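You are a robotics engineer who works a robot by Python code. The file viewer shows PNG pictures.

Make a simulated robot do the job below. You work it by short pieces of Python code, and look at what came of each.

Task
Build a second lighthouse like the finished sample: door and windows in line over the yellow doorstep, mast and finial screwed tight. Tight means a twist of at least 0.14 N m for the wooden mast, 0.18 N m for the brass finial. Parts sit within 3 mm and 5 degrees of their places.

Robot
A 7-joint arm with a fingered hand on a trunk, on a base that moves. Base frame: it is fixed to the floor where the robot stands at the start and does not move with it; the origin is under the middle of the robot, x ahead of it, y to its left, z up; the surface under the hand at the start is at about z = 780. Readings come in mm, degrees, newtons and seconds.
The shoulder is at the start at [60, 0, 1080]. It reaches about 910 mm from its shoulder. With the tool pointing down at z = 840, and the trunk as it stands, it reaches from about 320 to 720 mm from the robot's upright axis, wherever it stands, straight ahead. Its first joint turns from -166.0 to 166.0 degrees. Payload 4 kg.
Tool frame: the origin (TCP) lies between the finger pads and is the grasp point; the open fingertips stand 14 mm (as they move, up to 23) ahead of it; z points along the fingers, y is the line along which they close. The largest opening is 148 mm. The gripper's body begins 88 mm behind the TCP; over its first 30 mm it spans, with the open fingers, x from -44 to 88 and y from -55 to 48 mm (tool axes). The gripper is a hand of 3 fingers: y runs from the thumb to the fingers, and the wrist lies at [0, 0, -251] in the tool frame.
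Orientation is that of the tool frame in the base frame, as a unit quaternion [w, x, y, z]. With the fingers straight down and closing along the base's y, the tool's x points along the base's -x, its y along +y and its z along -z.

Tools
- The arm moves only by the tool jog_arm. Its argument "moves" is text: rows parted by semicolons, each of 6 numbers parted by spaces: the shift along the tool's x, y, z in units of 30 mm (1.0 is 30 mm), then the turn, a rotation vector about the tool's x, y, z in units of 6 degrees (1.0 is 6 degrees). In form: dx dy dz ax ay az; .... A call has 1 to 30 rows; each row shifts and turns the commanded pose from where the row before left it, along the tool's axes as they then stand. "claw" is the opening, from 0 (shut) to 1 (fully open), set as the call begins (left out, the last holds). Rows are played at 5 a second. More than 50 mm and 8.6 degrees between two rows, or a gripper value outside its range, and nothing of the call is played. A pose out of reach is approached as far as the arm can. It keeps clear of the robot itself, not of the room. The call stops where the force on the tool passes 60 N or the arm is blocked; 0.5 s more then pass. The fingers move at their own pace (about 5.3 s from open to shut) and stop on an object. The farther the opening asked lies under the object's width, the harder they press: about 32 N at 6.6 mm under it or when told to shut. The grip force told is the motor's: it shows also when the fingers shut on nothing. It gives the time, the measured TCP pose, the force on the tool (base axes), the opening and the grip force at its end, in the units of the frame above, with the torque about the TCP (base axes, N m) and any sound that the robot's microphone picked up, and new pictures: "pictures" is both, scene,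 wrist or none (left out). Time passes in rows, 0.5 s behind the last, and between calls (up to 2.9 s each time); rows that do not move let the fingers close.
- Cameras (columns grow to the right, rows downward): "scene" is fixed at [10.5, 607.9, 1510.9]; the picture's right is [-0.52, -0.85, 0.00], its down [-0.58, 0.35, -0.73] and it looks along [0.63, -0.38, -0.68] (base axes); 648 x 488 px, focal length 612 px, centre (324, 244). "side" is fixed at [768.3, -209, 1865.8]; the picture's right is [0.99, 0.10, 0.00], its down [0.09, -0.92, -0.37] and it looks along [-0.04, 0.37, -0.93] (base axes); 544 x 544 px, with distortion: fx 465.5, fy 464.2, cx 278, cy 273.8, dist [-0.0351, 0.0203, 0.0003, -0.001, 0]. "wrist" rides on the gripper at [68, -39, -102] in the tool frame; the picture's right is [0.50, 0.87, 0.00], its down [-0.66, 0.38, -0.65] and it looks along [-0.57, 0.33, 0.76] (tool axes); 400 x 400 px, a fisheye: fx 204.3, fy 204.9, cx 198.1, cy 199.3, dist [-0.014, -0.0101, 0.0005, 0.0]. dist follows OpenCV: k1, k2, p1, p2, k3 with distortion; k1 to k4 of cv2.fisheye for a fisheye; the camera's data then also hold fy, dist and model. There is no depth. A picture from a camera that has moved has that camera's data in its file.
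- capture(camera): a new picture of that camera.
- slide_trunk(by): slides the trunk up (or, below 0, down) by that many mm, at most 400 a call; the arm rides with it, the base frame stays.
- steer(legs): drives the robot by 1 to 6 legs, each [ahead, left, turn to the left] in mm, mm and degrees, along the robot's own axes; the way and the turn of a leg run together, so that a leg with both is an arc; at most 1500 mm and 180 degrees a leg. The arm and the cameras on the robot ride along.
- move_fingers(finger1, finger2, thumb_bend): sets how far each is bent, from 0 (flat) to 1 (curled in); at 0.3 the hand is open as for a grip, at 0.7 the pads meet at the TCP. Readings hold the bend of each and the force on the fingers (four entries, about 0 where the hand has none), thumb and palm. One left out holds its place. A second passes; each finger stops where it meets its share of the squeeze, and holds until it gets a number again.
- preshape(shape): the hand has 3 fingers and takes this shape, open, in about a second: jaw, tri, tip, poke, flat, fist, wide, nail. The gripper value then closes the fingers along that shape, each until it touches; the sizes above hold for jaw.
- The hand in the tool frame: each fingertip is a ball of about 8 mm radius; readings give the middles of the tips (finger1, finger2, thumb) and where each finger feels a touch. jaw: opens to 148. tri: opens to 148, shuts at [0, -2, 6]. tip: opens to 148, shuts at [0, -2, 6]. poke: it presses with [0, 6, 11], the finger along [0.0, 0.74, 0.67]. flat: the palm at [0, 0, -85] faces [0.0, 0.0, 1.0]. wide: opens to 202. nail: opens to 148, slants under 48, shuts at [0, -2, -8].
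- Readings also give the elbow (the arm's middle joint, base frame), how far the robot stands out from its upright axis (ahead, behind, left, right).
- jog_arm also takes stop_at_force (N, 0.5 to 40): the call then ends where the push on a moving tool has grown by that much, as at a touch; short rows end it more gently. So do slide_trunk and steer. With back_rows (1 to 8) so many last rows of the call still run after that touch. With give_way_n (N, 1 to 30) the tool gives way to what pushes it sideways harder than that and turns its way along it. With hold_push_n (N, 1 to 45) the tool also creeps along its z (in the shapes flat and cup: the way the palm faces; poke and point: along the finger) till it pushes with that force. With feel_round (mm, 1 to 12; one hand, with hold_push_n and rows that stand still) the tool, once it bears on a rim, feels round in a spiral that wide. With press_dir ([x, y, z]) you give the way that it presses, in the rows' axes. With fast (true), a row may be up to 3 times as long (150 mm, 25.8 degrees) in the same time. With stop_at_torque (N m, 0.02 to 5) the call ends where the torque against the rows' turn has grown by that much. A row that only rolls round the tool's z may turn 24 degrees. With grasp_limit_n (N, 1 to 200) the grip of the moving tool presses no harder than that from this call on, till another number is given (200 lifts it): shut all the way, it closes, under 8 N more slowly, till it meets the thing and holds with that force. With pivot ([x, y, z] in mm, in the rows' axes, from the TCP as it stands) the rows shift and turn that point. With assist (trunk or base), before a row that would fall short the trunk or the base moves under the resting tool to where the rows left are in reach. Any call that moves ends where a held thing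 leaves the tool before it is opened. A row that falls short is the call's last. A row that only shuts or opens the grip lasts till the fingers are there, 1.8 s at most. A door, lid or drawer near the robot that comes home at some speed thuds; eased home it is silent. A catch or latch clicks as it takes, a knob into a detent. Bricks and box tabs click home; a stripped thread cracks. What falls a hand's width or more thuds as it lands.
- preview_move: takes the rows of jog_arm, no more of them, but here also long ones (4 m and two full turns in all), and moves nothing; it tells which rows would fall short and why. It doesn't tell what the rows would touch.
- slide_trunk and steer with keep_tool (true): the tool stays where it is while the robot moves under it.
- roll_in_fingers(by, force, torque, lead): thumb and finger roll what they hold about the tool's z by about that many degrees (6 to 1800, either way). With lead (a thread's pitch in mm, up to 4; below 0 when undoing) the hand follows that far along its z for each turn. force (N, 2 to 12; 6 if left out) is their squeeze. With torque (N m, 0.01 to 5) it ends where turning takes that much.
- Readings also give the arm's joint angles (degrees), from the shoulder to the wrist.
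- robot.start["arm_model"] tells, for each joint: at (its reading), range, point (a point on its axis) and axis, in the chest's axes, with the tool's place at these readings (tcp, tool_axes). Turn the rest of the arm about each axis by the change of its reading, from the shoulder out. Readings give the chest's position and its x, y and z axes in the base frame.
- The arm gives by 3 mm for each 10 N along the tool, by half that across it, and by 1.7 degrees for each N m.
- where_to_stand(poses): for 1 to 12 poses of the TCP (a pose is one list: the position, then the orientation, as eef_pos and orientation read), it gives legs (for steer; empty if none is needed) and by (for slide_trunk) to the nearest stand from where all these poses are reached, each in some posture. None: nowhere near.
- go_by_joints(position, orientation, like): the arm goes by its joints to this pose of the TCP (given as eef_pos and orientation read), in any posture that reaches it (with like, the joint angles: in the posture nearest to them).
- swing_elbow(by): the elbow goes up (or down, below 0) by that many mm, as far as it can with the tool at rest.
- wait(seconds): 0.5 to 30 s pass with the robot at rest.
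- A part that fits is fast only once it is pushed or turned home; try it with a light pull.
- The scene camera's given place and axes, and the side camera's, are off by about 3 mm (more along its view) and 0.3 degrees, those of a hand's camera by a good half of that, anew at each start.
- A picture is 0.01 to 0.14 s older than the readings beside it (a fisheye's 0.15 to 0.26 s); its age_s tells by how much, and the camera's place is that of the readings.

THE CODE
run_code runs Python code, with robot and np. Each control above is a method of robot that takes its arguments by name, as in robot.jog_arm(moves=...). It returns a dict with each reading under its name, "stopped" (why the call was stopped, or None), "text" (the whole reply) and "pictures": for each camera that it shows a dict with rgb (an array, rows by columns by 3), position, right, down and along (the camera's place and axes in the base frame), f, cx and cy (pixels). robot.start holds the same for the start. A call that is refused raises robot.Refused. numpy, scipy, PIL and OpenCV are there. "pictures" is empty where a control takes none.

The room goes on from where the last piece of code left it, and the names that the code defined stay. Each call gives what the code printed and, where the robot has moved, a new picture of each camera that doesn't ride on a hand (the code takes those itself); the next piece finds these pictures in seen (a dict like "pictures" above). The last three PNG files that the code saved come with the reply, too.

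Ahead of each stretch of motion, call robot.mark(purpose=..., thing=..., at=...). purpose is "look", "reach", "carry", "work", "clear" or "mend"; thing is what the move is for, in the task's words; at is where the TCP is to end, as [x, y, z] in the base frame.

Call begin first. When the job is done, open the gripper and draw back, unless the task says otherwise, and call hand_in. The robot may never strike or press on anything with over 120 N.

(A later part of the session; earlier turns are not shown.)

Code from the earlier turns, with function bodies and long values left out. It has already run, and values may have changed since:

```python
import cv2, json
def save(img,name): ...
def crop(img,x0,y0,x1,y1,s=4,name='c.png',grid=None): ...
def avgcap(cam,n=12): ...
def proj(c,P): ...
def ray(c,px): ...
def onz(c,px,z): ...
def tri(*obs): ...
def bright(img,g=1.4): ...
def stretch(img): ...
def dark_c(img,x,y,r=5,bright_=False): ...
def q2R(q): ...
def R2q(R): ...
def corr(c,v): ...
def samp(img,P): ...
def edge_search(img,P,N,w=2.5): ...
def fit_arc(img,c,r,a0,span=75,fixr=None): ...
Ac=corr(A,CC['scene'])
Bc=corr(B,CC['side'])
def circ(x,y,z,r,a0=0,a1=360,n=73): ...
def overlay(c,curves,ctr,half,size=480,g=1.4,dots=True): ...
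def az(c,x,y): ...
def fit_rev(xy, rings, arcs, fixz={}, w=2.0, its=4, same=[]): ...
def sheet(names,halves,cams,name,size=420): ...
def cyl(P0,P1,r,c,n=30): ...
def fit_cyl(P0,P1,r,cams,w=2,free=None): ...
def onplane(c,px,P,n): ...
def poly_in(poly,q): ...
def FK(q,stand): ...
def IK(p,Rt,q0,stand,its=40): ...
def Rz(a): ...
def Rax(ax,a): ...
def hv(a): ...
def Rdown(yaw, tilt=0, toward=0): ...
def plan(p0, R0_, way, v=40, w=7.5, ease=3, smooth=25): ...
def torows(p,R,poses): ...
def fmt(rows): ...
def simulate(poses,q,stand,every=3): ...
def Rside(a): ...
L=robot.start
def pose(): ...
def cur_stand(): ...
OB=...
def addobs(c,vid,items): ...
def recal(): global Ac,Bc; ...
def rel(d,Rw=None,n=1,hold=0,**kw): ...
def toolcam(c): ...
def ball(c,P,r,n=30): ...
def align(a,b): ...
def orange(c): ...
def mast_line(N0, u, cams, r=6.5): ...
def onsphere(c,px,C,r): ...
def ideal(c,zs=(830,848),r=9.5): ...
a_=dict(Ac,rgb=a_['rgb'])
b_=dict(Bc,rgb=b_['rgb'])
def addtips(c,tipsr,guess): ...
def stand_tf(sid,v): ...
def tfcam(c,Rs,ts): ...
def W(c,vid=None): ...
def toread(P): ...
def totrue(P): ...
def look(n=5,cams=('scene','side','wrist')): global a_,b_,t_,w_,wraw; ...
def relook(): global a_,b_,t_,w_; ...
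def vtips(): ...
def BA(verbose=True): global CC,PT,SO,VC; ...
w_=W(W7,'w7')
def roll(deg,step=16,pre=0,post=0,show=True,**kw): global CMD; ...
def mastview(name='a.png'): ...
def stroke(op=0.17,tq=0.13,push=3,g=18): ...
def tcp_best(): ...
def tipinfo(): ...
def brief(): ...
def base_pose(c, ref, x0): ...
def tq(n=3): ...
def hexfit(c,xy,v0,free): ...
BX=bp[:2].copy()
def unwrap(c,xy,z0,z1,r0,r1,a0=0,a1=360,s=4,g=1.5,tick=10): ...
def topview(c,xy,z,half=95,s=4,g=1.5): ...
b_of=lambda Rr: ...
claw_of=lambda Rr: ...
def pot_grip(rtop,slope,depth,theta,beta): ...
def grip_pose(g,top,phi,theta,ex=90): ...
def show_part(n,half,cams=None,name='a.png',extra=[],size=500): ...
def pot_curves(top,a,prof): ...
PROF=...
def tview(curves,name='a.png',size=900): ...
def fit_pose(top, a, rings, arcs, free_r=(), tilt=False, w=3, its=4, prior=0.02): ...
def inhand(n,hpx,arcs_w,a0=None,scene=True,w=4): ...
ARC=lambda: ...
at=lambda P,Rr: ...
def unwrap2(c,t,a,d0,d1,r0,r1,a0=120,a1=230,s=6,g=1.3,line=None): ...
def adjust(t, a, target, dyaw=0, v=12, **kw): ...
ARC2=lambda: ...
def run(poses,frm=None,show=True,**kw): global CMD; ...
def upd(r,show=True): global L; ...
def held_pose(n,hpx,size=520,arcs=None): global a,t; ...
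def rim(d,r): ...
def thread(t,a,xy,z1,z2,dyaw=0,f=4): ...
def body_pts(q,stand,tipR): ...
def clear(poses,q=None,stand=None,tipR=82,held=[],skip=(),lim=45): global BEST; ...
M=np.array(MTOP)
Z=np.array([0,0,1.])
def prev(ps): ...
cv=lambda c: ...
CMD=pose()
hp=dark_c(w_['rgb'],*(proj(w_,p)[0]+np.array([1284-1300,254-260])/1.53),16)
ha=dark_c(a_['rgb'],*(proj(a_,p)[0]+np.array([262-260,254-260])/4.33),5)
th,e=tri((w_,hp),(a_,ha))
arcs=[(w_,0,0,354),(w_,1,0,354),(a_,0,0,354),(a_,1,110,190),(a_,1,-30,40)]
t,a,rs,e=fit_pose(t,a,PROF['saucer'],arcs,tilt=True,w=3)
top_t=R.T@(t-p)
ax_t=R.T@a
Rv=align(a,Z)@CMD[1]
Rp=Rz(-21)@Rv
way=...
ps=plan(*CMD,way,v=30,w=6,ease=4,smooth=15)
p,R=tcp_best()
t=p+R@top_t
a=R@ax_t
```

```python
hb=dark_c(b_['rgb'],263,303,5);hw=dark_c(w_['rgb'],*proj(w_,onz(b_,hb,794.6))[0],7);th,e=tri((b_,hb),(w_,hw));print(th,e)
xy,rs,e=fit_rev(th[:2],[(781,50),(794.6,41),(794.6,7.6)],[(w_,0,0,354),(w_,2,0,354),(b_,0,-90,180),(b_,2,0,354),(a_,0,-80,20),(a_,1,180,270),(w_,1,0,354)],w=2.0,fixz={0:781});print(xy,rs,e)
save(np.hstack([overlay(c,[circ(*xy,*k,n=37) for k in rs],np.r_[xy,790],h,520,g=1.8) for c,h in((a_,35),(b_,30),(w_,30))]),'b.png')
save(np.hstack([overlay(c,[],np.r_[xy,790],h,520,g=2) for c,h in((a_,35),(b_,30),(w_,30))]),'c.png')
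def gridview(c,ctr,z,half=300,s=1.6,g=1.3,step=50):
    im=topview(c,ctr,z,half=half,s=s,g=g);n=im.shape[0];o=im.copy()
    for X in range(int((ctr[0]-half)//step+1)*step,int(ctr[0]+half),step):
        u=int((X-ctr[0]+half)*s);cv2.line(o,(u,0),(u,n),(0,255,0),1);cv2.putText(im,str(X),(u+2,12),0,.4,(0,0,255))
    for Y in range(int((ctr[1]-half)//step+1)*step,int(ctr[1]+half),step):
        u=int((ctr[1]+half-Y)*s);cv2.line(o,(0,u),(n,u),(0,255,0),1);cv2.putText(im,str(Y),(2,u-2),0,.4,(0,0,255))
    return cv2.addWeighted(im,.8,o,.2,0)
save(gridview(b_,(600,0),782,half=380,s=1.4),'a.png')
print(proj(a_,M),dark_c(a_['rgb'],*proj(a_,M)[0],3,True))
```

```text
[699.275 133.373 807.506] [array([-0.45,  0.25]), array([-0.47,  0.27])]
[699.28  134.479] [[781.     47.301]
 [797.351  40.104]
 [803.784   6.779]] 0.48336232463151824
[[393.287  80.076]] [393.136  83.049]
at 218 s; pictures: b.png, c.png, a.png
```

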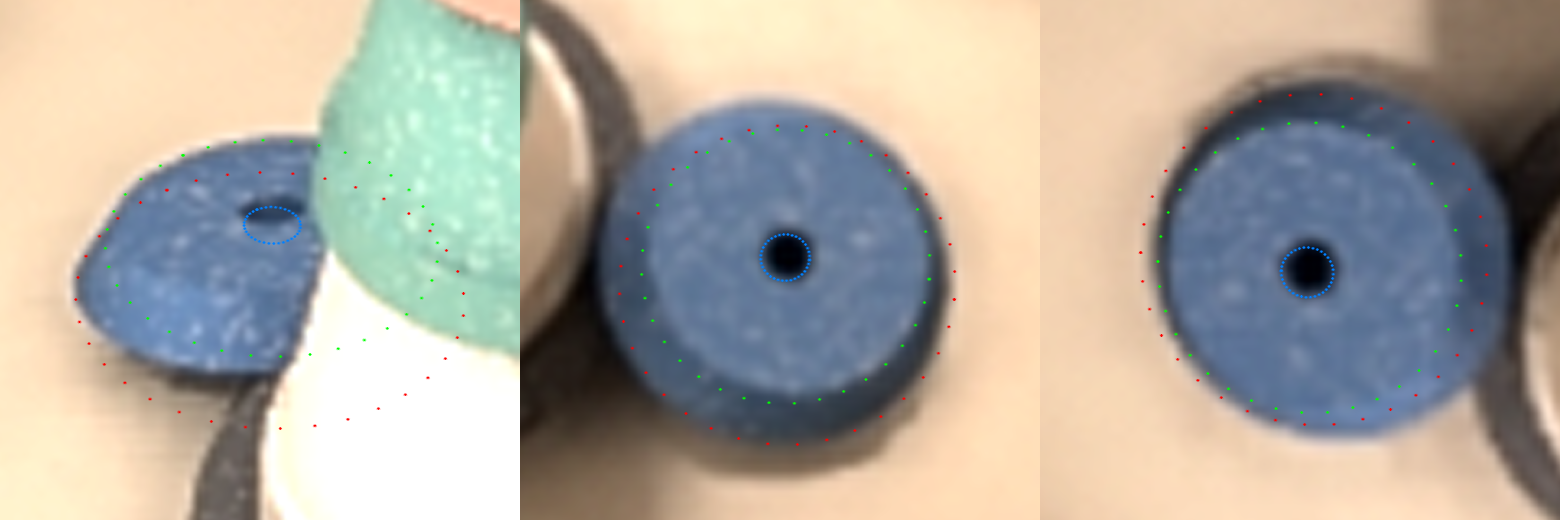

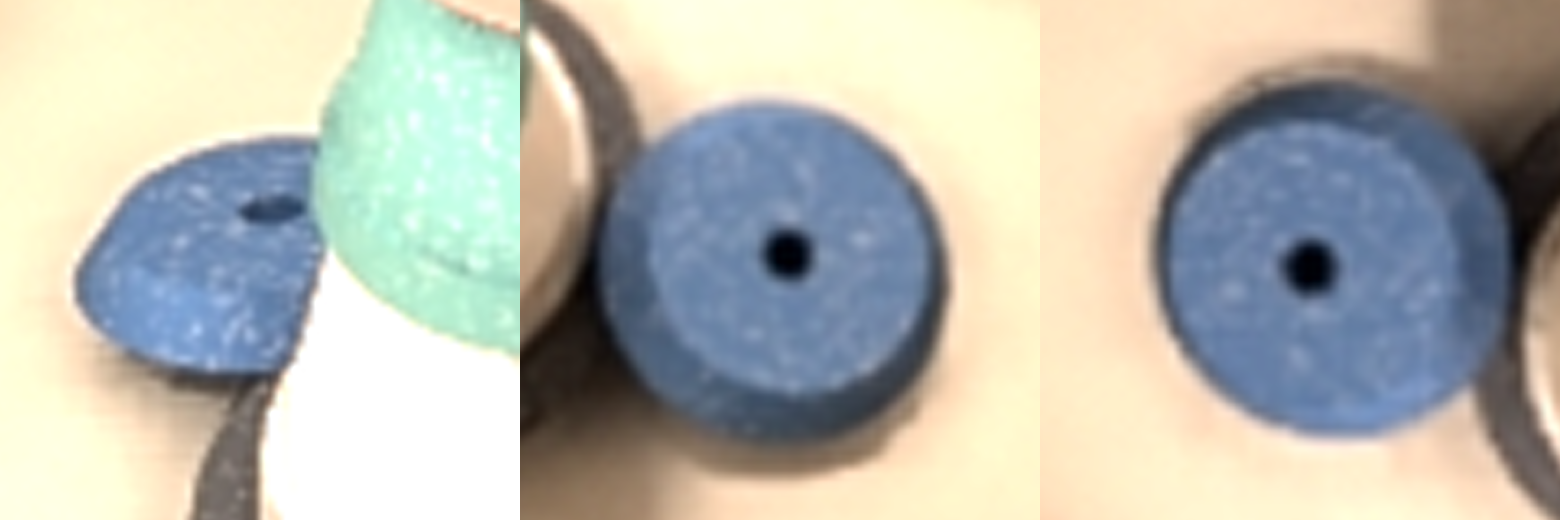

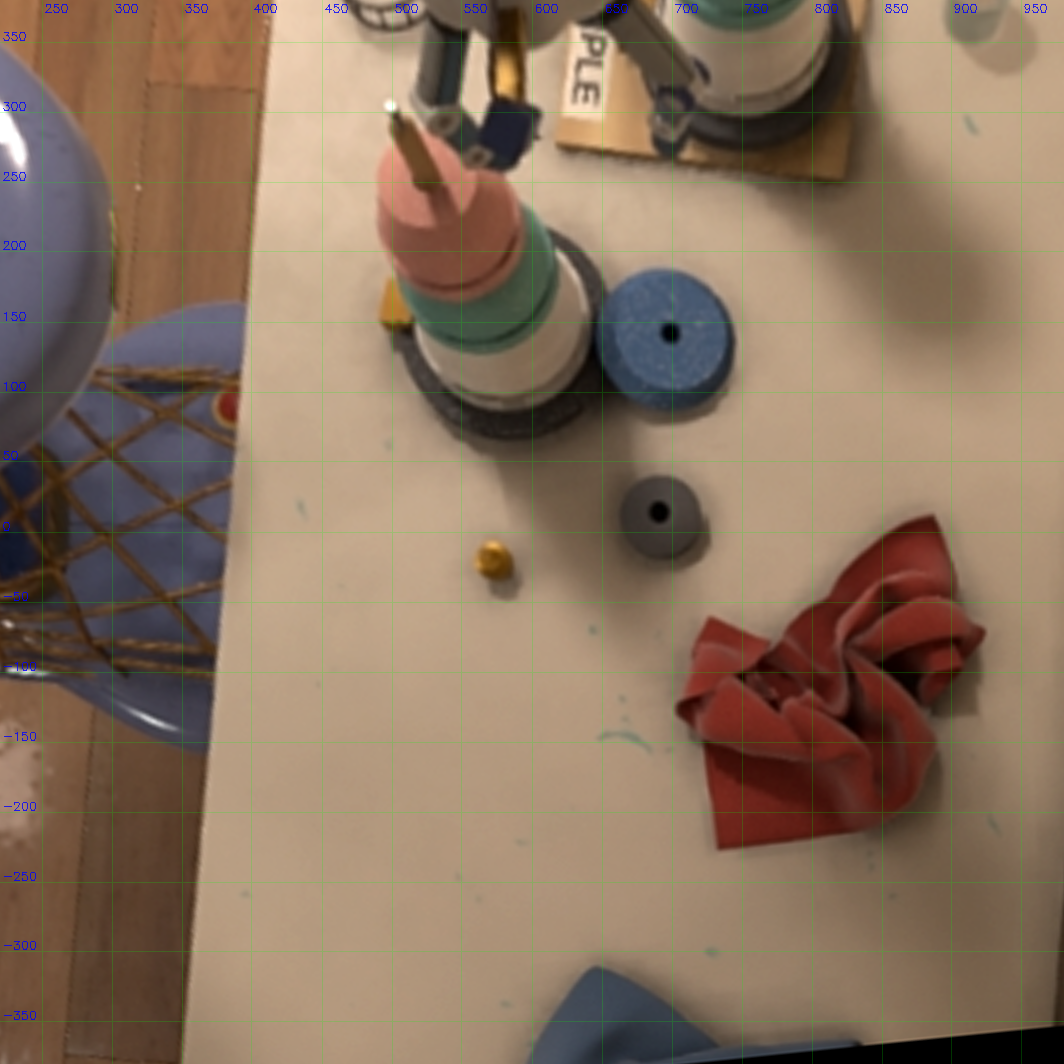

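```python
PROF['sauc_up']=[(0,7.6),(0,39),(14,50.3)]
arcs=[(w_,0,0,354),(w_,2,0,354),(b_,0,0,354),(b_,2,0,354),(a_,0,0,354),(a_,2,-80,0),(a_,1,180,270),(w_,1,60,220),(b_,1,-90,90)]
ts,as_,rs,e=fit_pose(th,[0.23,0,0.97],PROF['sauc_up'],arcs,tilt=True,w=2,free_r=(1,));print(ts,as_,rs,e)
PROF['sauc_up']=[tuple(k) for k in rs]
save(np.hstack([overlay(c,pot_curves(ts,as_,PROF['sauc_up'])+[circ(*BX,801.5,75)],ts,h,520,g=1.8) for c,h in((a_,35),(b_,30),(w_,30))]),'c.png')
OB['saucer']=[(696,133.5,50,803),(697,133.5,40,817)];OB['cloth']=[(810,-130,110,840),(860,-35,48,820),(745,-85,28,820)]
Rf=np.array([692.2,9.3,791.]);Rg=Rdown(45);G=Rf+[0,0,5]
ps=plan(*CMD,[((690,30,1100),Rg),(G+[0,0,50],Rg)],v=36,ease=3)
q=clear(ps,tipR=45)
assert min(v[0] for v in BEST.values())>15
robot.mark(purpose='mend',thing='roof, which blocks the fallen saucer',at=[float(x) for x in G])
r=run(ps,frm=CMD,claw=0.5)
look()
cv=[circ(*Rf[:2],807,7),circ(*Rf[:2],793,28),circ(*Rf[:2],786,28)]
save(np.hstack([overlay(c,cv,Rf,h,520,g=1.8) for c,h in((Ac,25),(Bc,22),(w_,60))]),'b.png')
```

```text
[699.739 133.8   807.874] [0.257 0.024 0.966] [[ 0.     7.6  ]
 [ 0.    39.768]
 [14.    50.3  ]] 0.4752908839657696
rows 14 ikerr 0.0 qend [  25.   53.   21.   92.  -27.   40. -127.] qmin [  20.   22.   21.   84.  -27.   40. -132.] qmax [  29.   53.   35.   93.  -16.   71. -127.] {'roof/fing': (29, 13), 'cloth/fing': (17, 13), 'saucer/fing': (37, 13)}
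t 221.6 stop  | p [691.1, 8.1, 846.5] F [-0.1, 0.7, 0.4] T [0.02, 0.02, 0.0] open 73.6 grip 0.1 
  bend [0.5, 0.5, 0.5] ff [0.0, 0.1, 0.1, 0.0, 0.1, 0.0] tips [[39.5, 21.5, 6.7], [-38.9, 22.1, 5.8], [-0.5, -44.1, 6.2]] 
  q [25.6, 53.1, 20.9, 92.0, -26.4, 40.0, -127.0] {}
  err [-1.1 -1.2  0.5] [-0.15   0.062 -0.184]
at 222 s; pictures: scene, side, c.png, b.png
```

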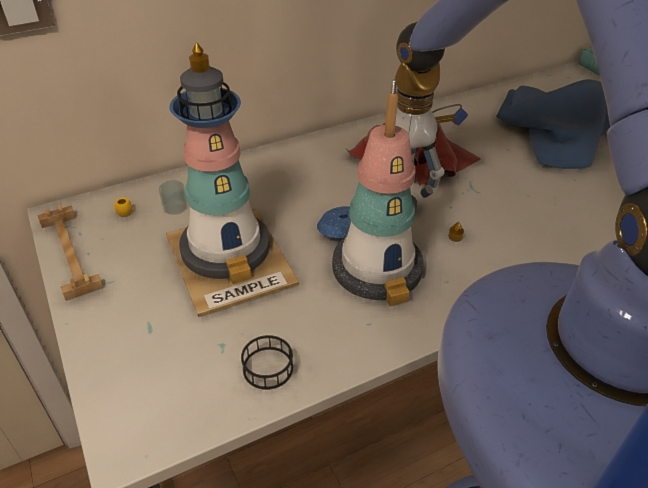

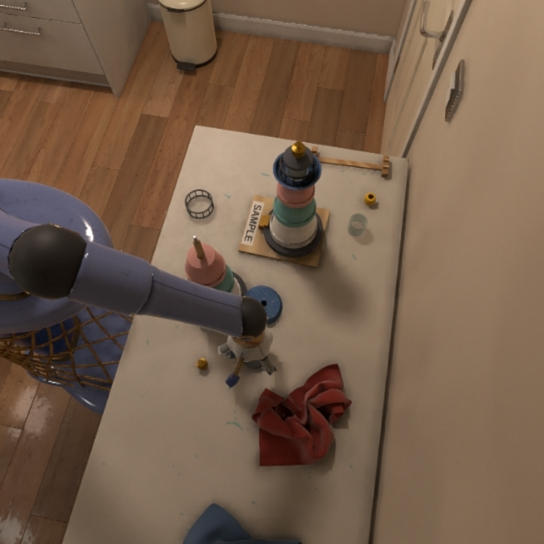

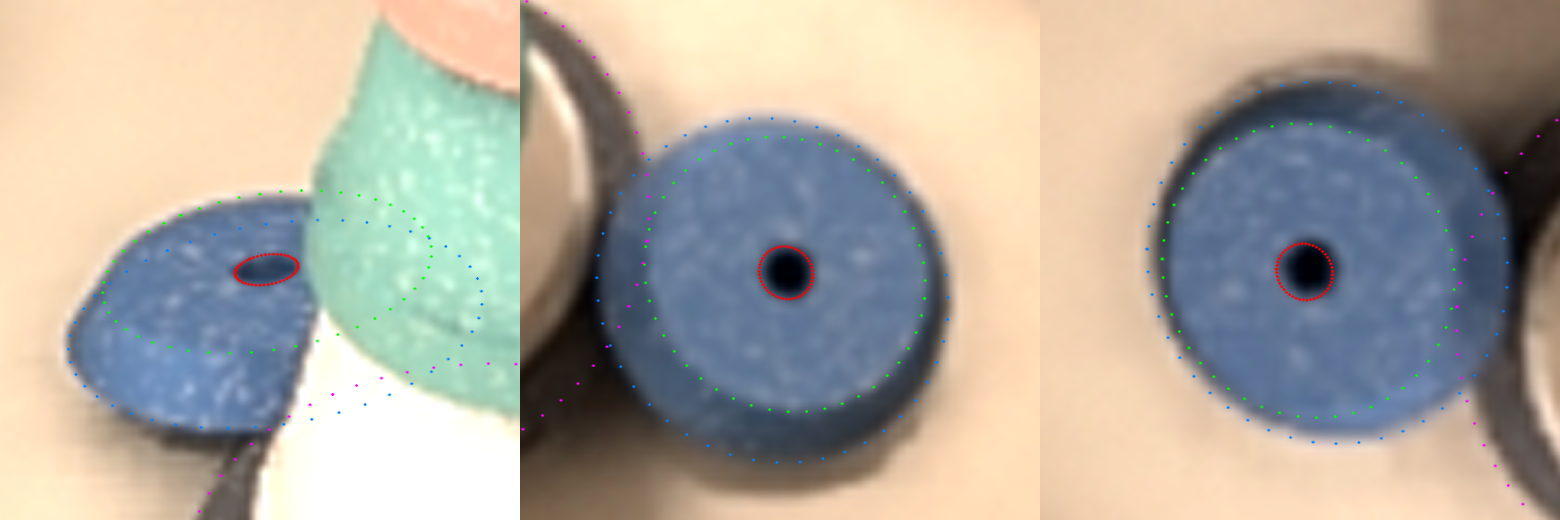

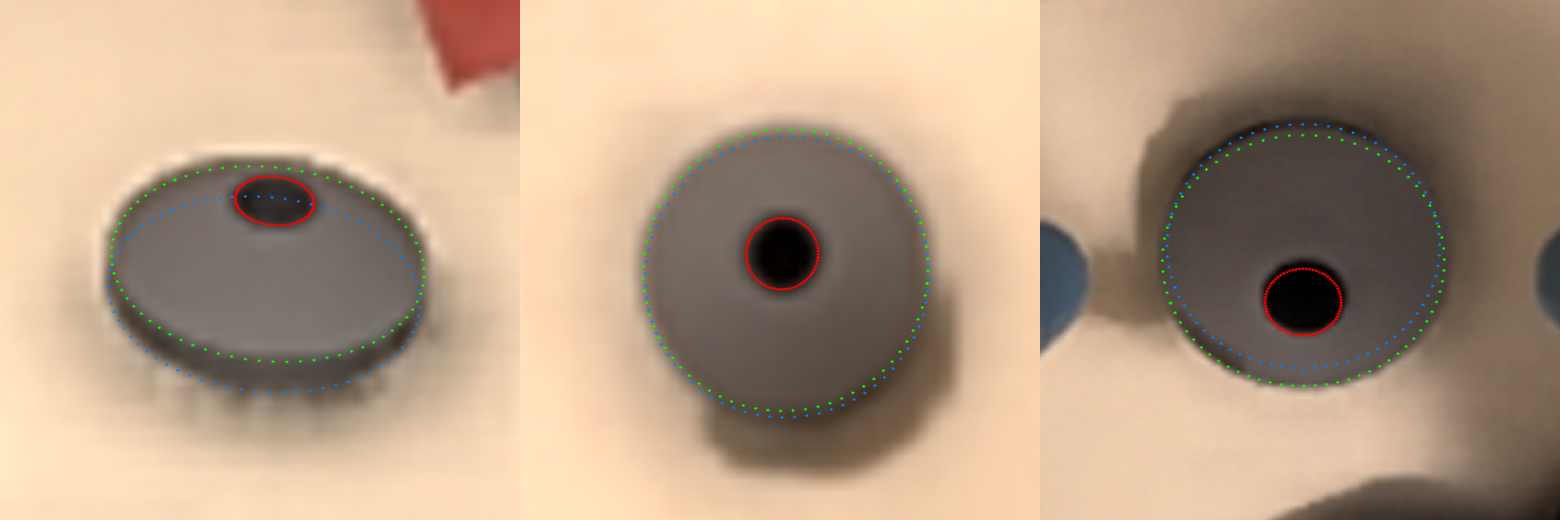

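```python
xy,rs,e=fit_rev(Rf[:2],[(806,7.3),(793,28.3),(786.5,28.3)],[(w_,0,0,354),(Ac,0,0,354),(Bc,0,0,354),(w_,1,100,260),(Ac,1,100,260),(Ac,1,-60,60),(w_,2,-70,70),(Ac,2,-70,70),(Bc,1,100,260),(Bc,2,-80,80)],same=[(1,2)]);print(xy,rs,e)
ROOF=rs.copy()
hw=dark_c(w_['rgb'],*proj(w_,ts)[0],6);print(hw,proj(w_,ts));save(overlay(w_,pot_curves(ts,as_,PROF['sauc_up']),ts,70,700,g=2),'c.png')
p,R=tcp_best();G=np.r_[xy,795.2]
r=run(plan(*CMD,[(G+0.5*(CMD[0]-p),Rg)],v=5,ease=0),frm=CMD,stop_at_force=3)
r=upd(robot.jog_arm(moves='0 0 0 0 0 0; 0 0 0 0 0 0',claw=0.25,grasp_limit_n=8))
look();p,R=tcp_best();print(p)
save(np.hstack([overlay(c,[circ(*xy,*k) for k in rs],Rf,h,520,g=1.8) for c,h in((b_,40),(w_,100))]),'b.png')
```

```text
[691.944   8.702] [[806.303   7.599]
 [794.109  28.983]
 [786.577  28.988]] 0.29861902759537556
[217.597 246.521] [[217.644 247.627]]
t 224.2 stop  | p [690.7, 7.9, 796.2] F [0.0, -0.3, 0.2] T [-0.01, 0.01, -0.03] open 73.6 grip 0.1 
  bend [0.5, 0.5, 0.5] ff [0.0, 0.1, 0.0, 0.0, 0.1, 0.0] tips [[39.5, 21.5, 6.7], [-38.9, 22.1, 5.8], [-0.5, -44.1, 6.2]] 
  q [24.1, 59.4, 18.8, 89.8, -28.4, 35.6, -125.7] {}
  err [-1.921 -1.18   1.325] [-0.044  0.106 -0.227]
t 225.5 stop  | p [690.7, 8.1, 796.4] F [-0.6, -0.1, 0.5] T [0.01, -0.03, 0.02] open 54.1 grip 8.2 
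  bend [0.56, 0.56, 0.56] ff [5.7, 5.9, 0.0, 0.0, 5.9, 0.0] tips [[29.4, 16.7, 4.9], [-29.3, 17.5, 4.3], [0.2, -33.3, 7.0]] 
  q [24.0, 59.4, 18.7, 89.8, -28.4, 35.6, -125.6] {'mean force': [0.13, -0.04, 0.16], 'touch': [[26.5, 12.4, 5.3], [-24.7, 15.6, 5.2], [-0.4, -27.6, 6.1]]}
[691.076   8.493 796.164]
at 226 s; pictures: scene, side, c.png, b.png
```

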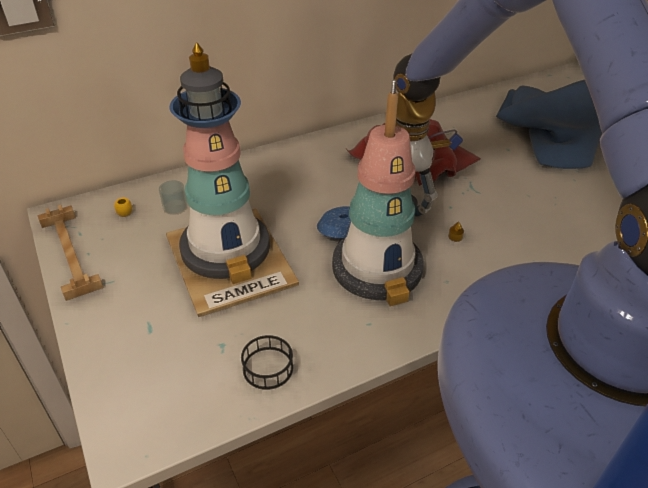

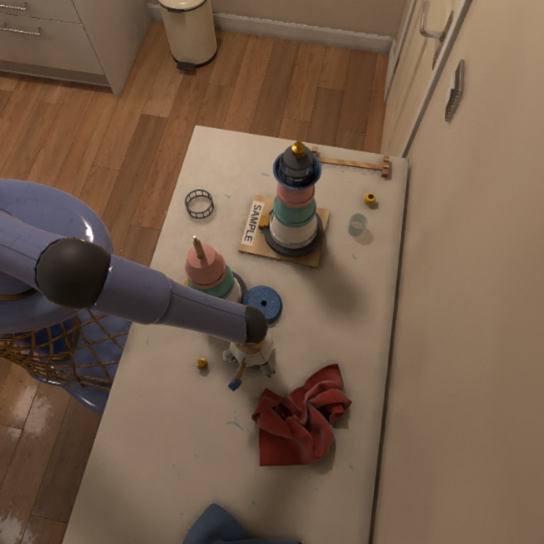

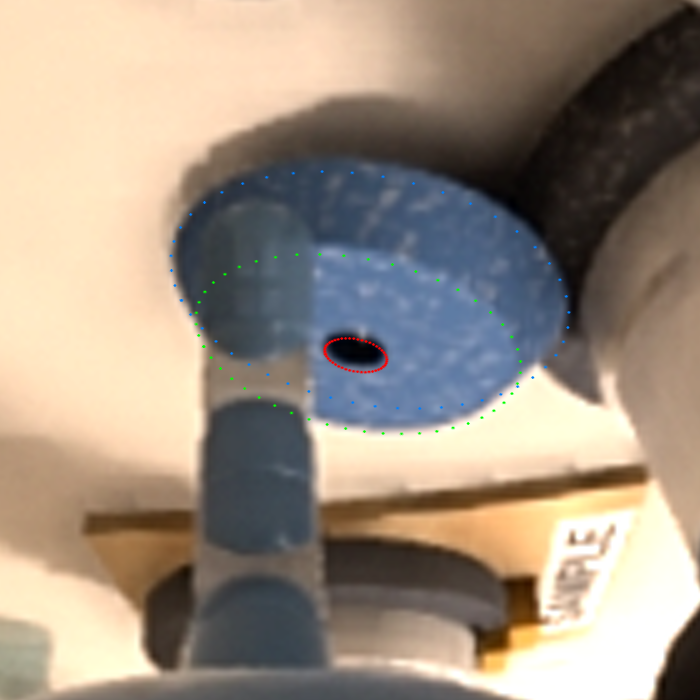

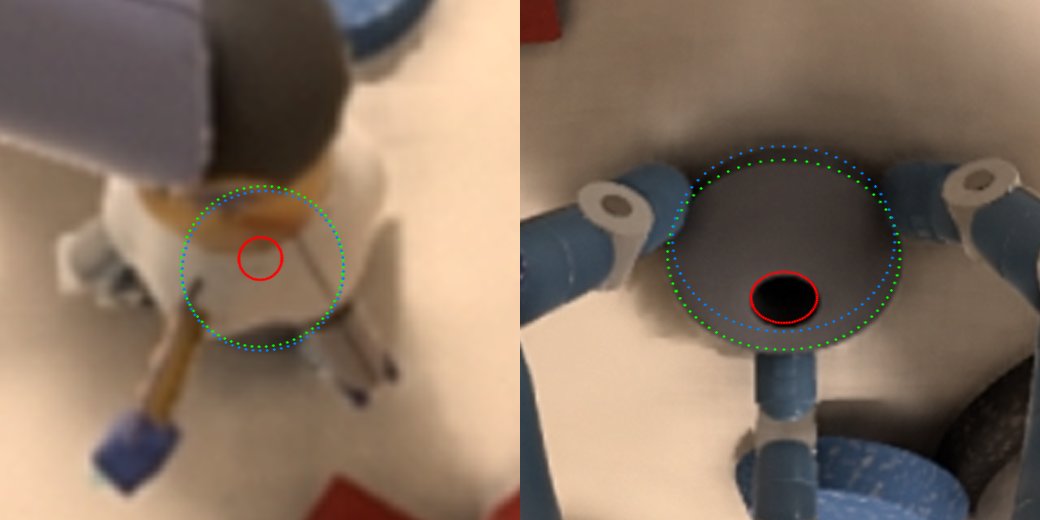

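```python
OB.pop('roof',None);p0=CMD[0].copy();G2=np.array([505.,15.,p0[2]])
ps=plan(*CMD,[(p0+[-10,0,52],None),((590,-8,p0[2]+58),None),(G2+[0,0,50],None),(G2+[0,0,8],None)],v=24,ease=3,smooth=20)
q=clear(ps,tipR=34,held=[(np.r_[29*hv(k)[:2],9.5],1) for k in range(0,360,20)]+[(np.r_[18*hv(k)[:2],15.5],1) for k in range(0,360,20)])
robot.mark(purpose='mend',thing='roof, set aside',at=[float(x) for x in G2])
r=run(ps,frm=CMD)
if not r['stopped']: r=rel([0,0,-9],n=3,stop_at_force=2)
look();p,R=tcp_best();print(p)
save(np.hstack([overlay(c,[circ(*p[:2],*k) for k in ROOF],p,h,520,g=1.6) for c,h in((a_,45),(b_,40),(w_,100))]),'b.png')
```

```text
rows 15 ikerr 0.0 qend [  22.   43.    6.  131.  -35.    7. -117.] qmin [  22.   37.    6.   90.  -35.    7. -126.] qmax [  31.   59.   21.  132.  -27.   38. -117.] {'table/fing': (6, 0), 'table/held': (3, 0), 'finial/fing': (15, 14), 'finial/held': (16, 8), 'base/fing': (25, 14), 'cloth/fing': (9, 0), 'cloth/held': (43, 0), 'tower/fing': (27, 9), 'saucer/fing': (26, 0)}
t 228.9 stop  | p [504.0, 14.3, 804.3] F [0.8, 0.1, -0.7] T [0.01, 0.0, 0.01] open 54.0 grip 8.5 
  bend [0.56, 0.56, 0.56] ff [5.6, 6.4, 0.1, 0.1, 6.3, 0.0] tips [[28.5, 17.6, 4.8], [-29.8, 17.6, 5.2], [0.2, -33.3, 7.0]] 
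  q [22.5, 42.8, 6.6, 131.4, -36.7, 7.5, -116.4] {'touch': [[24.3, 12.7, 4.9], [-25.5, 14.7, 4.8], [-1.3, -28.8, 5.2]]}
  err [-1.    -0.7    1.425] [-0.044  0.106 -0.184]
t 230.0 stop  | p [504.0, 13.4, 795.6] F [0.8, -0.9, 0.1] T [0.01, -0.01, -0.04] open 54.0 grip 8.0 
  bend [0.56, 0.56, 0.56] ff [6.1, 6.0, 0.0, 0.0, 6.4, 0.0] tips [[29.8, 17.2, 4.4], [-29.8, 17.6, 5.2], [0.2, -33.3, 7.0]] 
  q [21.2, 44.4, 5.2, 130.9, -37.0, 6.1, -115.8] {'touch': [[24.5, 12.8, 4.8], [-24.6, 15.9, 5.2], [-0.8, -28.5, 5.8]]}
  err [-1.    -1.6    1.725] [ 0.044 -0.106 -0.078]
[504.07   14.318 795.415]
at 230 s; pictures: scene, side, b.png
```

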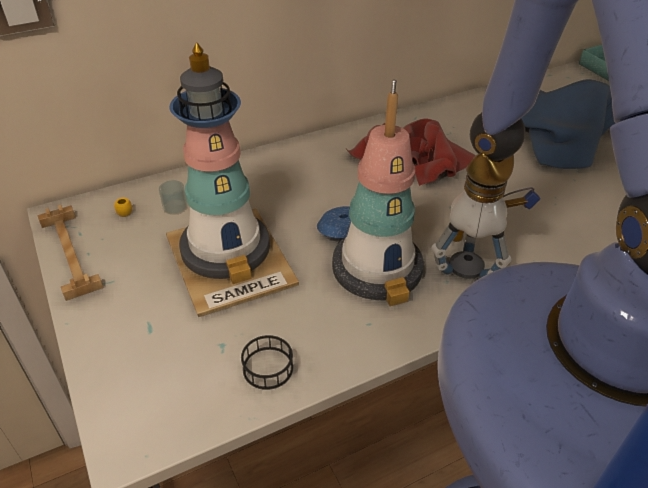

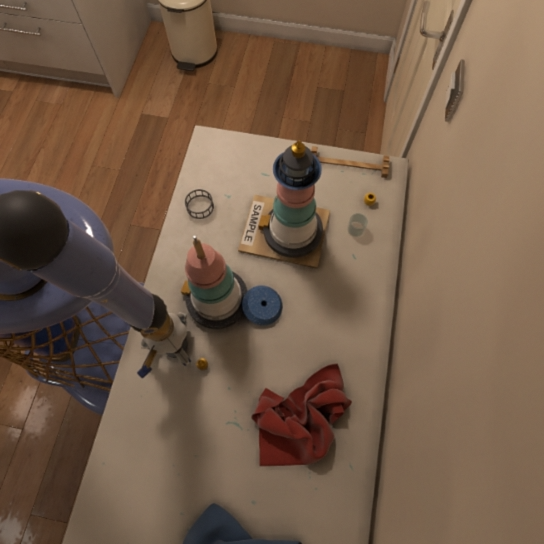

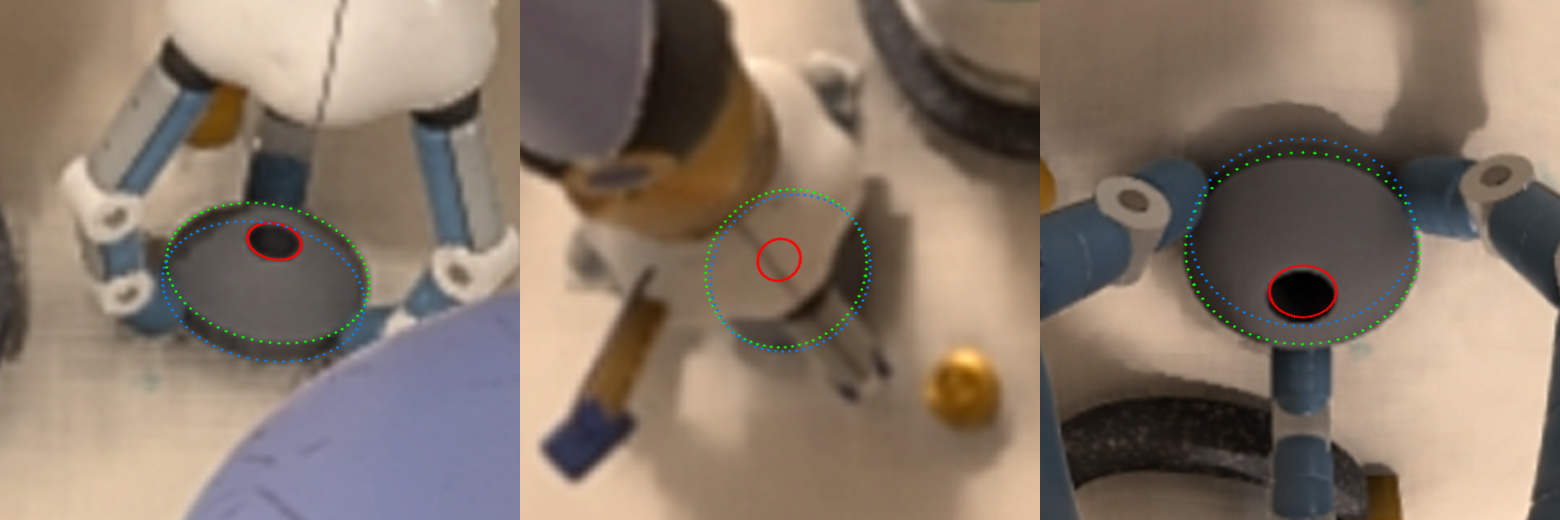

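```python
RFX=p[:2].copy();OB['roof']=[(*RFX,29,795),(*RFX,12,807)]
F2=84.5*hv(150)+[0,0,5.3];Rk=Rdown(55)
tipat=lambda P,Rr:(np.array(P,float)-Rr@F2,Rr)
p0=CMD[0].copy()
robot.mark(purpose='mend',thing='fallen saucer',at=[float(x) for x in tipat(ts,Rk)[0]])
upd(robot.jog_arm(moves='0 0 0 0 0 0',claw=0.45),False)
ps=plan(*CMD,[(p0+[0,0,62],None),((600,-10,866),Rdown(50)),tipat(ts+[0,0,30],Rk)],v=28,ease=2,smooth=20)
q=clear(ps[1:],tipR=41)
r=run(ps,frm=CMD)
upd(robot.move_fingers(finger1=0.62,finger2=0.3,thumb_bend=0.62))
look();p,R=tcp_best();B2=p+R@F2;print(B2)
save(np.hstack([overlay(c,pot_curves(ts,as_,PROF['sauc_up'])+[ball(c,B2,8)],ts+[0,0,10],h,520,g=1.8) for c,h in((a_,35),(b_,30),(w_,60))]),'c.png')
```

```text
rows 11 ikerr 0.0 qend [  24.   54.   25.   93.  -32.   40. -129.] qmin [  24.   36.   10.   93.  -36.   10. -129.] qmax [  35.   54.   25.  133.  -31.   40. -117.] {'table/fing': (26, 0), 'finial/fing': (16, 0), 'base/fing': (26, 0), 'tower/fing': (24, 3), 'saucer/fing': (12, 10), 'roof/fing': (16, 0)}
t 234.1 stop  | p [691.9, 48.2, 846.2] F [-0.4, 0.8, -0.3] T [0.0, 0.0, 0.04] open 66.8 grip 0.1 
  bend [0.52, 0.52, 0.52] ff [0.0, 0.1, 0.0, 0.1, 0.1, 0.1] tips [[35.7, 21.7, 5.3], [-35.1, 19.9, 6.0], [0.2, -41.3, 5.6]] 
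  q [23.3, 53.2, 23.9, 93.6, -30.2, 40.0, -129.6] {}
  err [-0.474 -1.422  3.026] [0.15  0.207 0.026]
t 235.4 stop  | p [691.7, 48.0, 846.2] F [-0.4, -1.0, 0.6] T [0.01, -0.03, -0.02] open 30.8 grip 0.1 
  bend [0.58, 0.42, 0.62] ff [0.1, 0.0, 0.1, 0.0, 0.0, 0.0] tips [[25.9, 14.9, 7.5], [-50.7, 29.1, 7.2], [-0.2, -23.3, 6.5]] 
  q [23.4, 53.1, 23.9, 93.8, -30.2, 39.8, -129.6] {'mean force': [-0.29, 0.0, -0.07]}
[698.444 132.901 840.039]
at 235 s; pictures: scene, side, c.png
```

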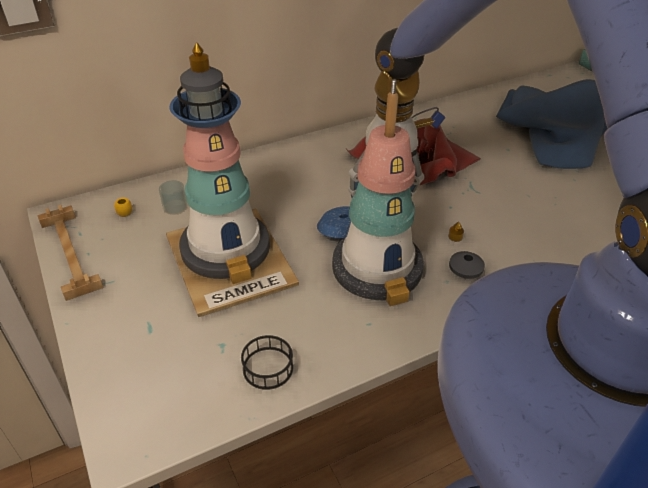

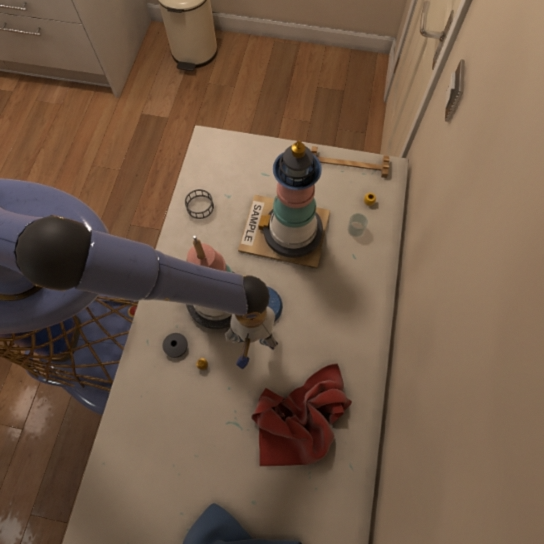

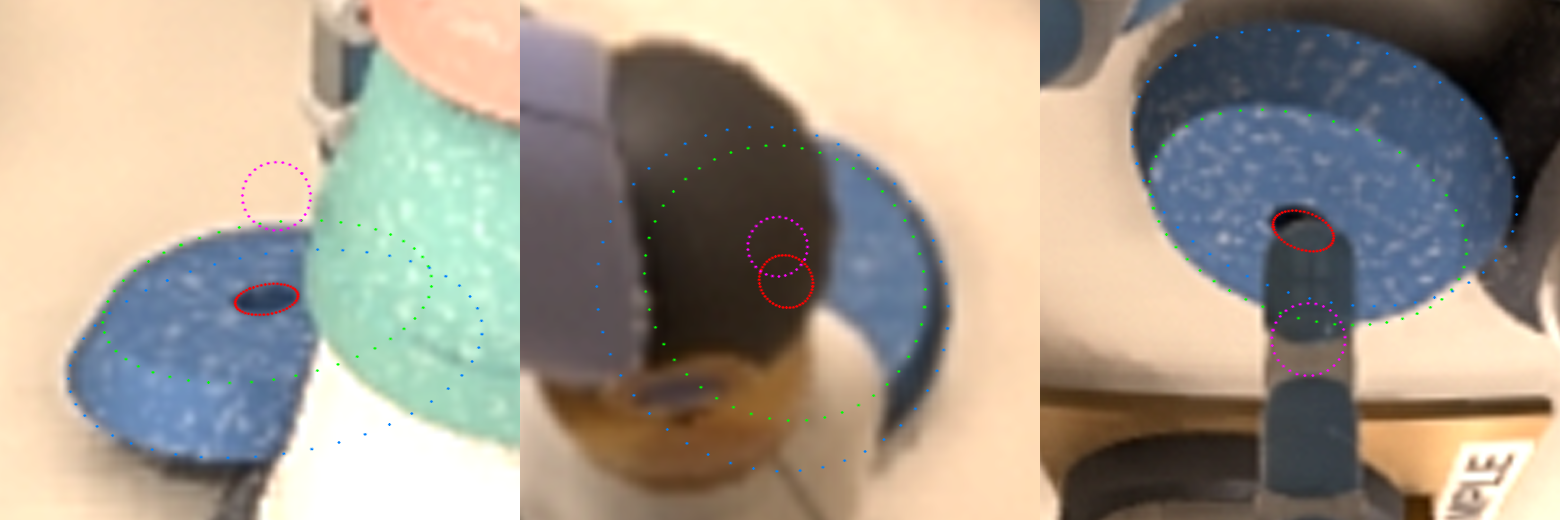

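```python
look();p,R=tcp_best();B2=p+R@F2;print(B2)
arcs=[(w_,0,0,354),(w_,2,-80,80),(w_,1,0,150),(w_,1,210,354),(a_,0,0,354),(a_,2,-80,0),(a_,1,180,270)]
t2,a2,rs,e=fit_pose(ts,as_,PROF['sauc_up'],arcs,tilt=True,w=2);print(t2,a2,e)
save(np.hstack([overlay(c,pot_curves(t2,a2,PROF['sauc_up'])+[ball(c,B2,8)],ts+[0,0,10],h,520,g=1.8) for c,h in((a_,35),(b_,30),(w_,60))]),'c.png')
rr_=robot.capture(camera='wrist');print({k:v for k,v in rr_.items() if k not in('pictures','text')})
```

```text
[698.454 132.89  840.054]
[700.071 133.189 807.025] [0.242 0.012 0.97 ] 0.39246981246446266
{'stopped': None, 'taken': ''}
at 235 s; pictures: c.png
```

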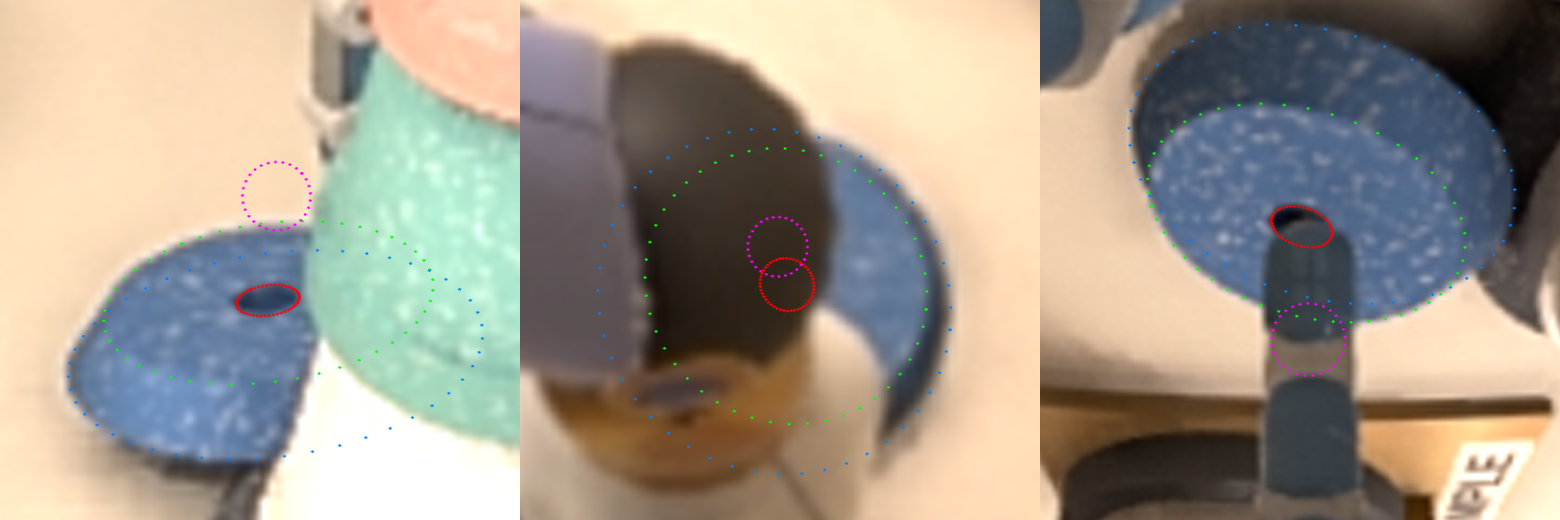

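```python
ts,as_=t2,a2
r=rel(ts+3.5*as_+[0,0,16]-B2,n=4)
look();p,R=tcp_best();B2=p+R@F2;print(B2)
save(np.hstack([overlay(c,pot_curves(ts,as_,PROF['sauc_up'])+[ball(c,B2,8)],ts+[0,0,10],h,520,g=1.8) for c,h in((a_,35),(b_,30),(w_,60))]),'c.png')
```

```text
t 236.7 stop  | p [691.6, 50.0, 830.7] F [0.0, -0.8, 0.2] T [0.02, -0.02, 0.0] open 25.2 grip 0.1 
  bend [0.62, 0.38, 0.62] ff [0.1, 0.1, 0.1, 0.0, 0.0, 0.0] tips [[20.0, 12.5, 5.7], [-58.8, 34.2, 8.4], [-0.2, -23.3, 6.5]] 
  q [22.7, 55.0, 23.2, 92.8, -30.8, 38.8, -129.2] {}
  err [-3.237  0.039  1.158] [ 0.    -0.     0.026]
[699.636 134.249 825.945]
at 237 s; pictures: scene, side, c.png
```

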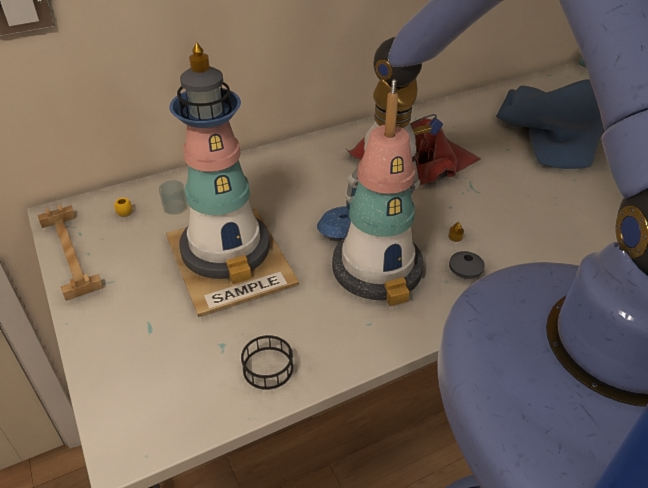

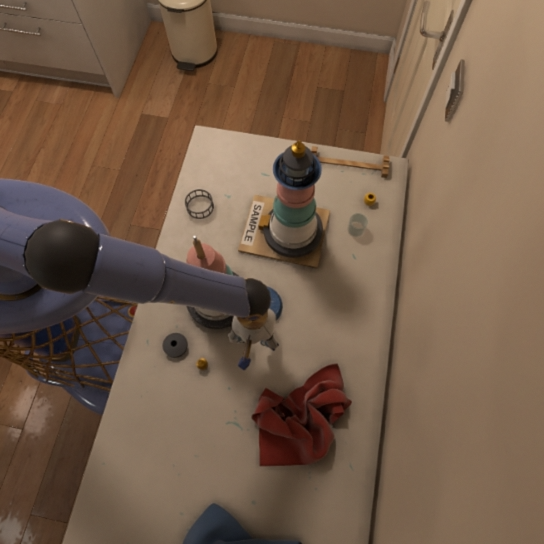

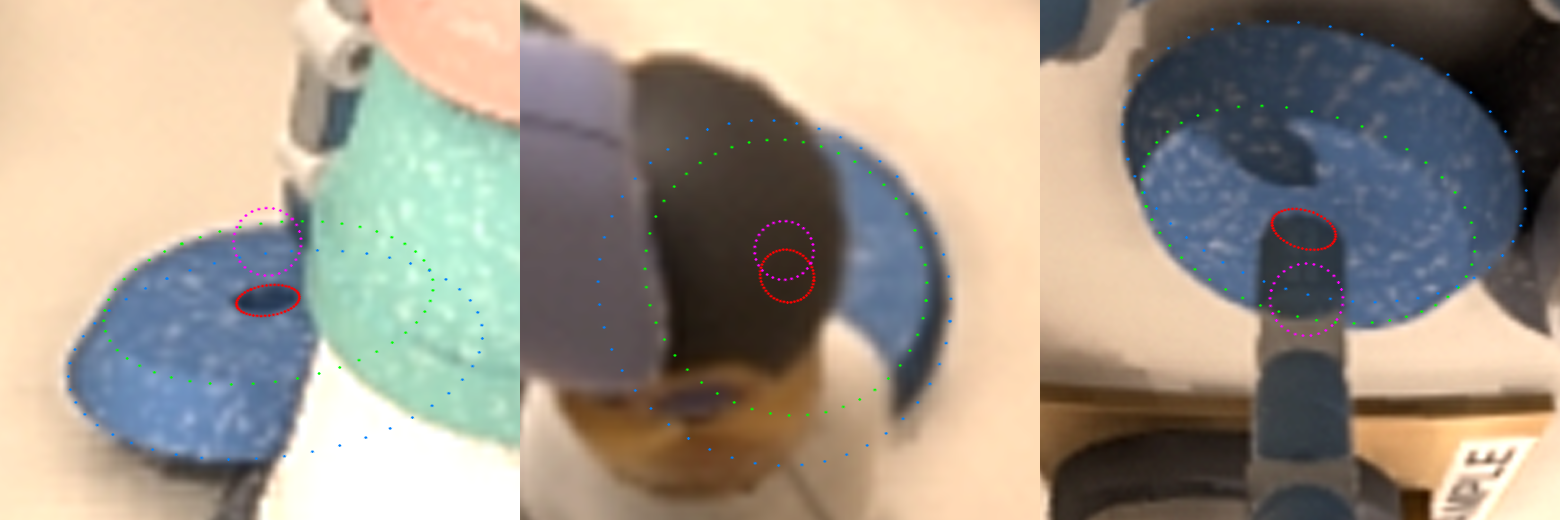

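```python
def f2ball():
    tp=np.array(L['fingertips'][1]);return (np.linalg.norm(tp[:2])+2.7)*hv(150)+[0,0,tp[2]-1]
F2=f2ball();B2=p+R@F2;d=ts+3.5*as_+[0,0,9]-B2
q=clear([(CMD[0]+d,CMD[1]),(CMD[0]+d+[12,-3,-22],CMD[1])],tipR=[23,68,23])
r=rel(d,n=3)
look();p,R=tcp_best();F2=f2ball();B2=p+R@F2;print(B2)
save(np.hstack([overlay(c,pot_curves(ts,as_,PROF['sauc_up'])+[ball(c,B2,8)],ts+[0,0,10],h,520,g=1.8) for c,h in((a_,25),(b_,30),(w_,50))]),'c.png')
```

```text
rows 2 ikerr 0.0 qend [  20.   60.   22.   88.  -32.   39. -128.] qmin [  20.   56.   22.   88.  -32.   38. -128.] qmax [  21.   60.   23.   92.  -31.   39. -128.] {'table/fing': (8, 1), 'base/fing': (37, 0), 'saucer/fing': (-10, 1)}
t 237.8 stop  | p [695.9, 61.3, 826.4] F [0.9, 0.3, 0.0] T [-0.01, -0.01, 0.01] open 25.2 grip 0.0 
  bend [0.62, 0.33, 0.62] ff [0.0, 0.0, 0.1, 0.0, 0.1, 0.0] tips [[20.0, 12.5, 5.7], [-65.2, 38.0, 7.4], [-0.2, -23.3, 6.5]] 
  q [21.0, 55.8, 22.9, 92.1, -31.0, 38.6, -127.7] {}
  err [-1.426 -1.363  1.265] [-0.053  0.102 -0.076]
[702.869 139.62  820.185]
at 238 s; pictures: scene, side, c.png
```

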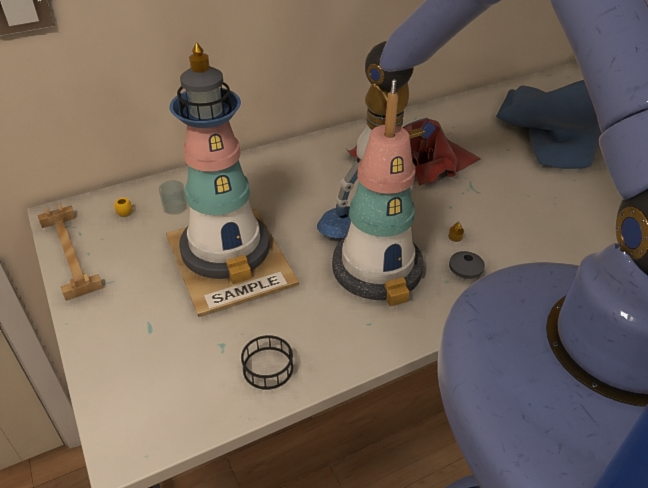

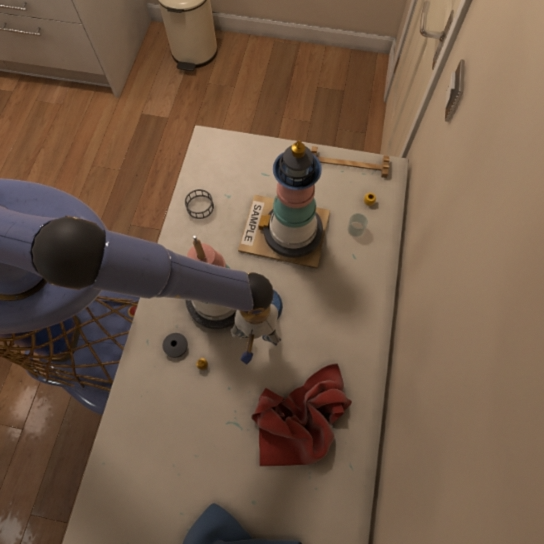

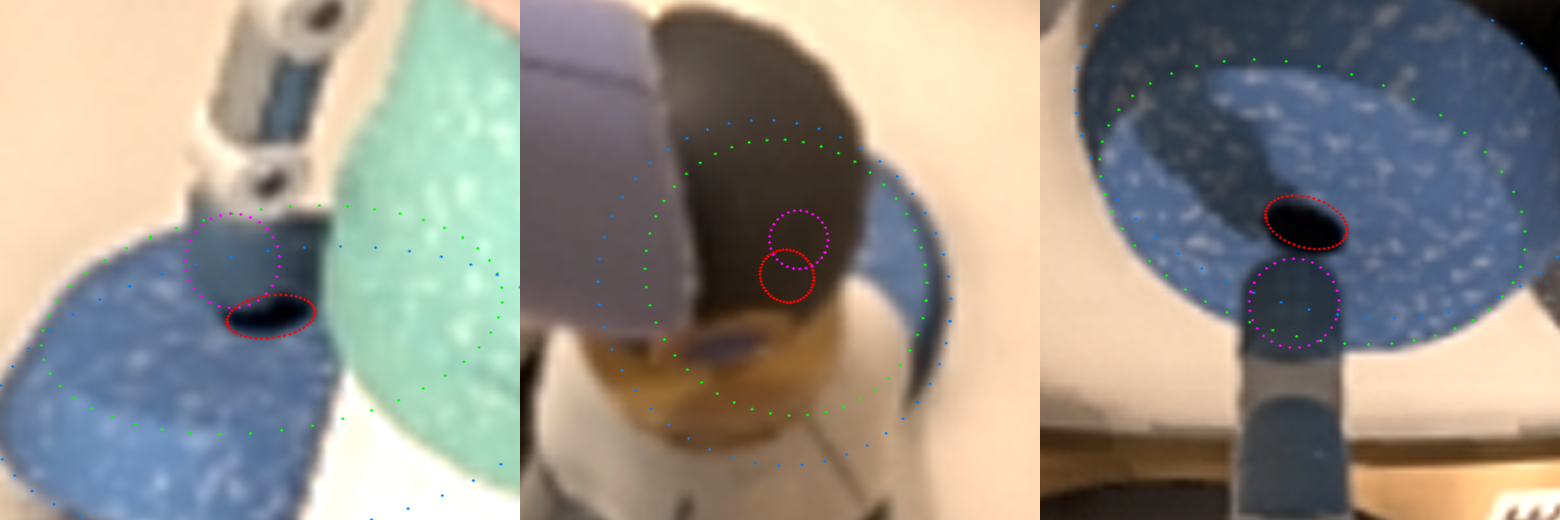

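```python
F2=84.5*hv(150)+[0,0,5.3];B2=p+R@F2;d=ts+3.0*as_-B2;p0=CMD[0].copy()
ps=[(p0+d*[f,f,g],CMD[1]) for f,g in((.3,.05),(.6,.1),(.85,.2),(1,.35),(1,.55),(1,.75),(1,.9),(1,1))]
r=run(ps,frm=CMD,stop_at_force=2.5)
look();p,R=tcp_best();F2=f2ball();B2=p+R@F2;print(B2,B2-ts)
save(np.hstack([overlay(c,pot_curves(ts,as_,PROF['sauc_up'])+[ball(c,B2,8)],ts+[0,0,10],h,520,g=1.8) for c,h in((a_,25),(b_,30),(w_,50))]),'c.png')
```

```text
t 239.9 stop  | p [692.3, 49.7, 815.7] F [0.7, -1.4, 0.3] T [0.0, 0.02, -0.03] open 25.2 grip 0.4 
  bend [0.62, 0.29, 0.62] ff [0.0, 0.4, 0.1, 0.0, 0.1, 0.1] tips [[20.0, 12.5, 5.7], [-71.3, 41.6, 5.0], [-0.2, -23.3, 6.5]] 
  q [22.3, 57.0, 22.5, 92.0, -31.6, 37.5, -128.8] {'touch': [None, [-72.3, 47.7, 7.5], None]}
  err [-2.39  -0.258  1.917] [ 0.    -0.    -0.076]
[700.657 134.332 811.429] [0.586 1.143 4.403]
at 240 s; pictures: scene, side, c.png
```

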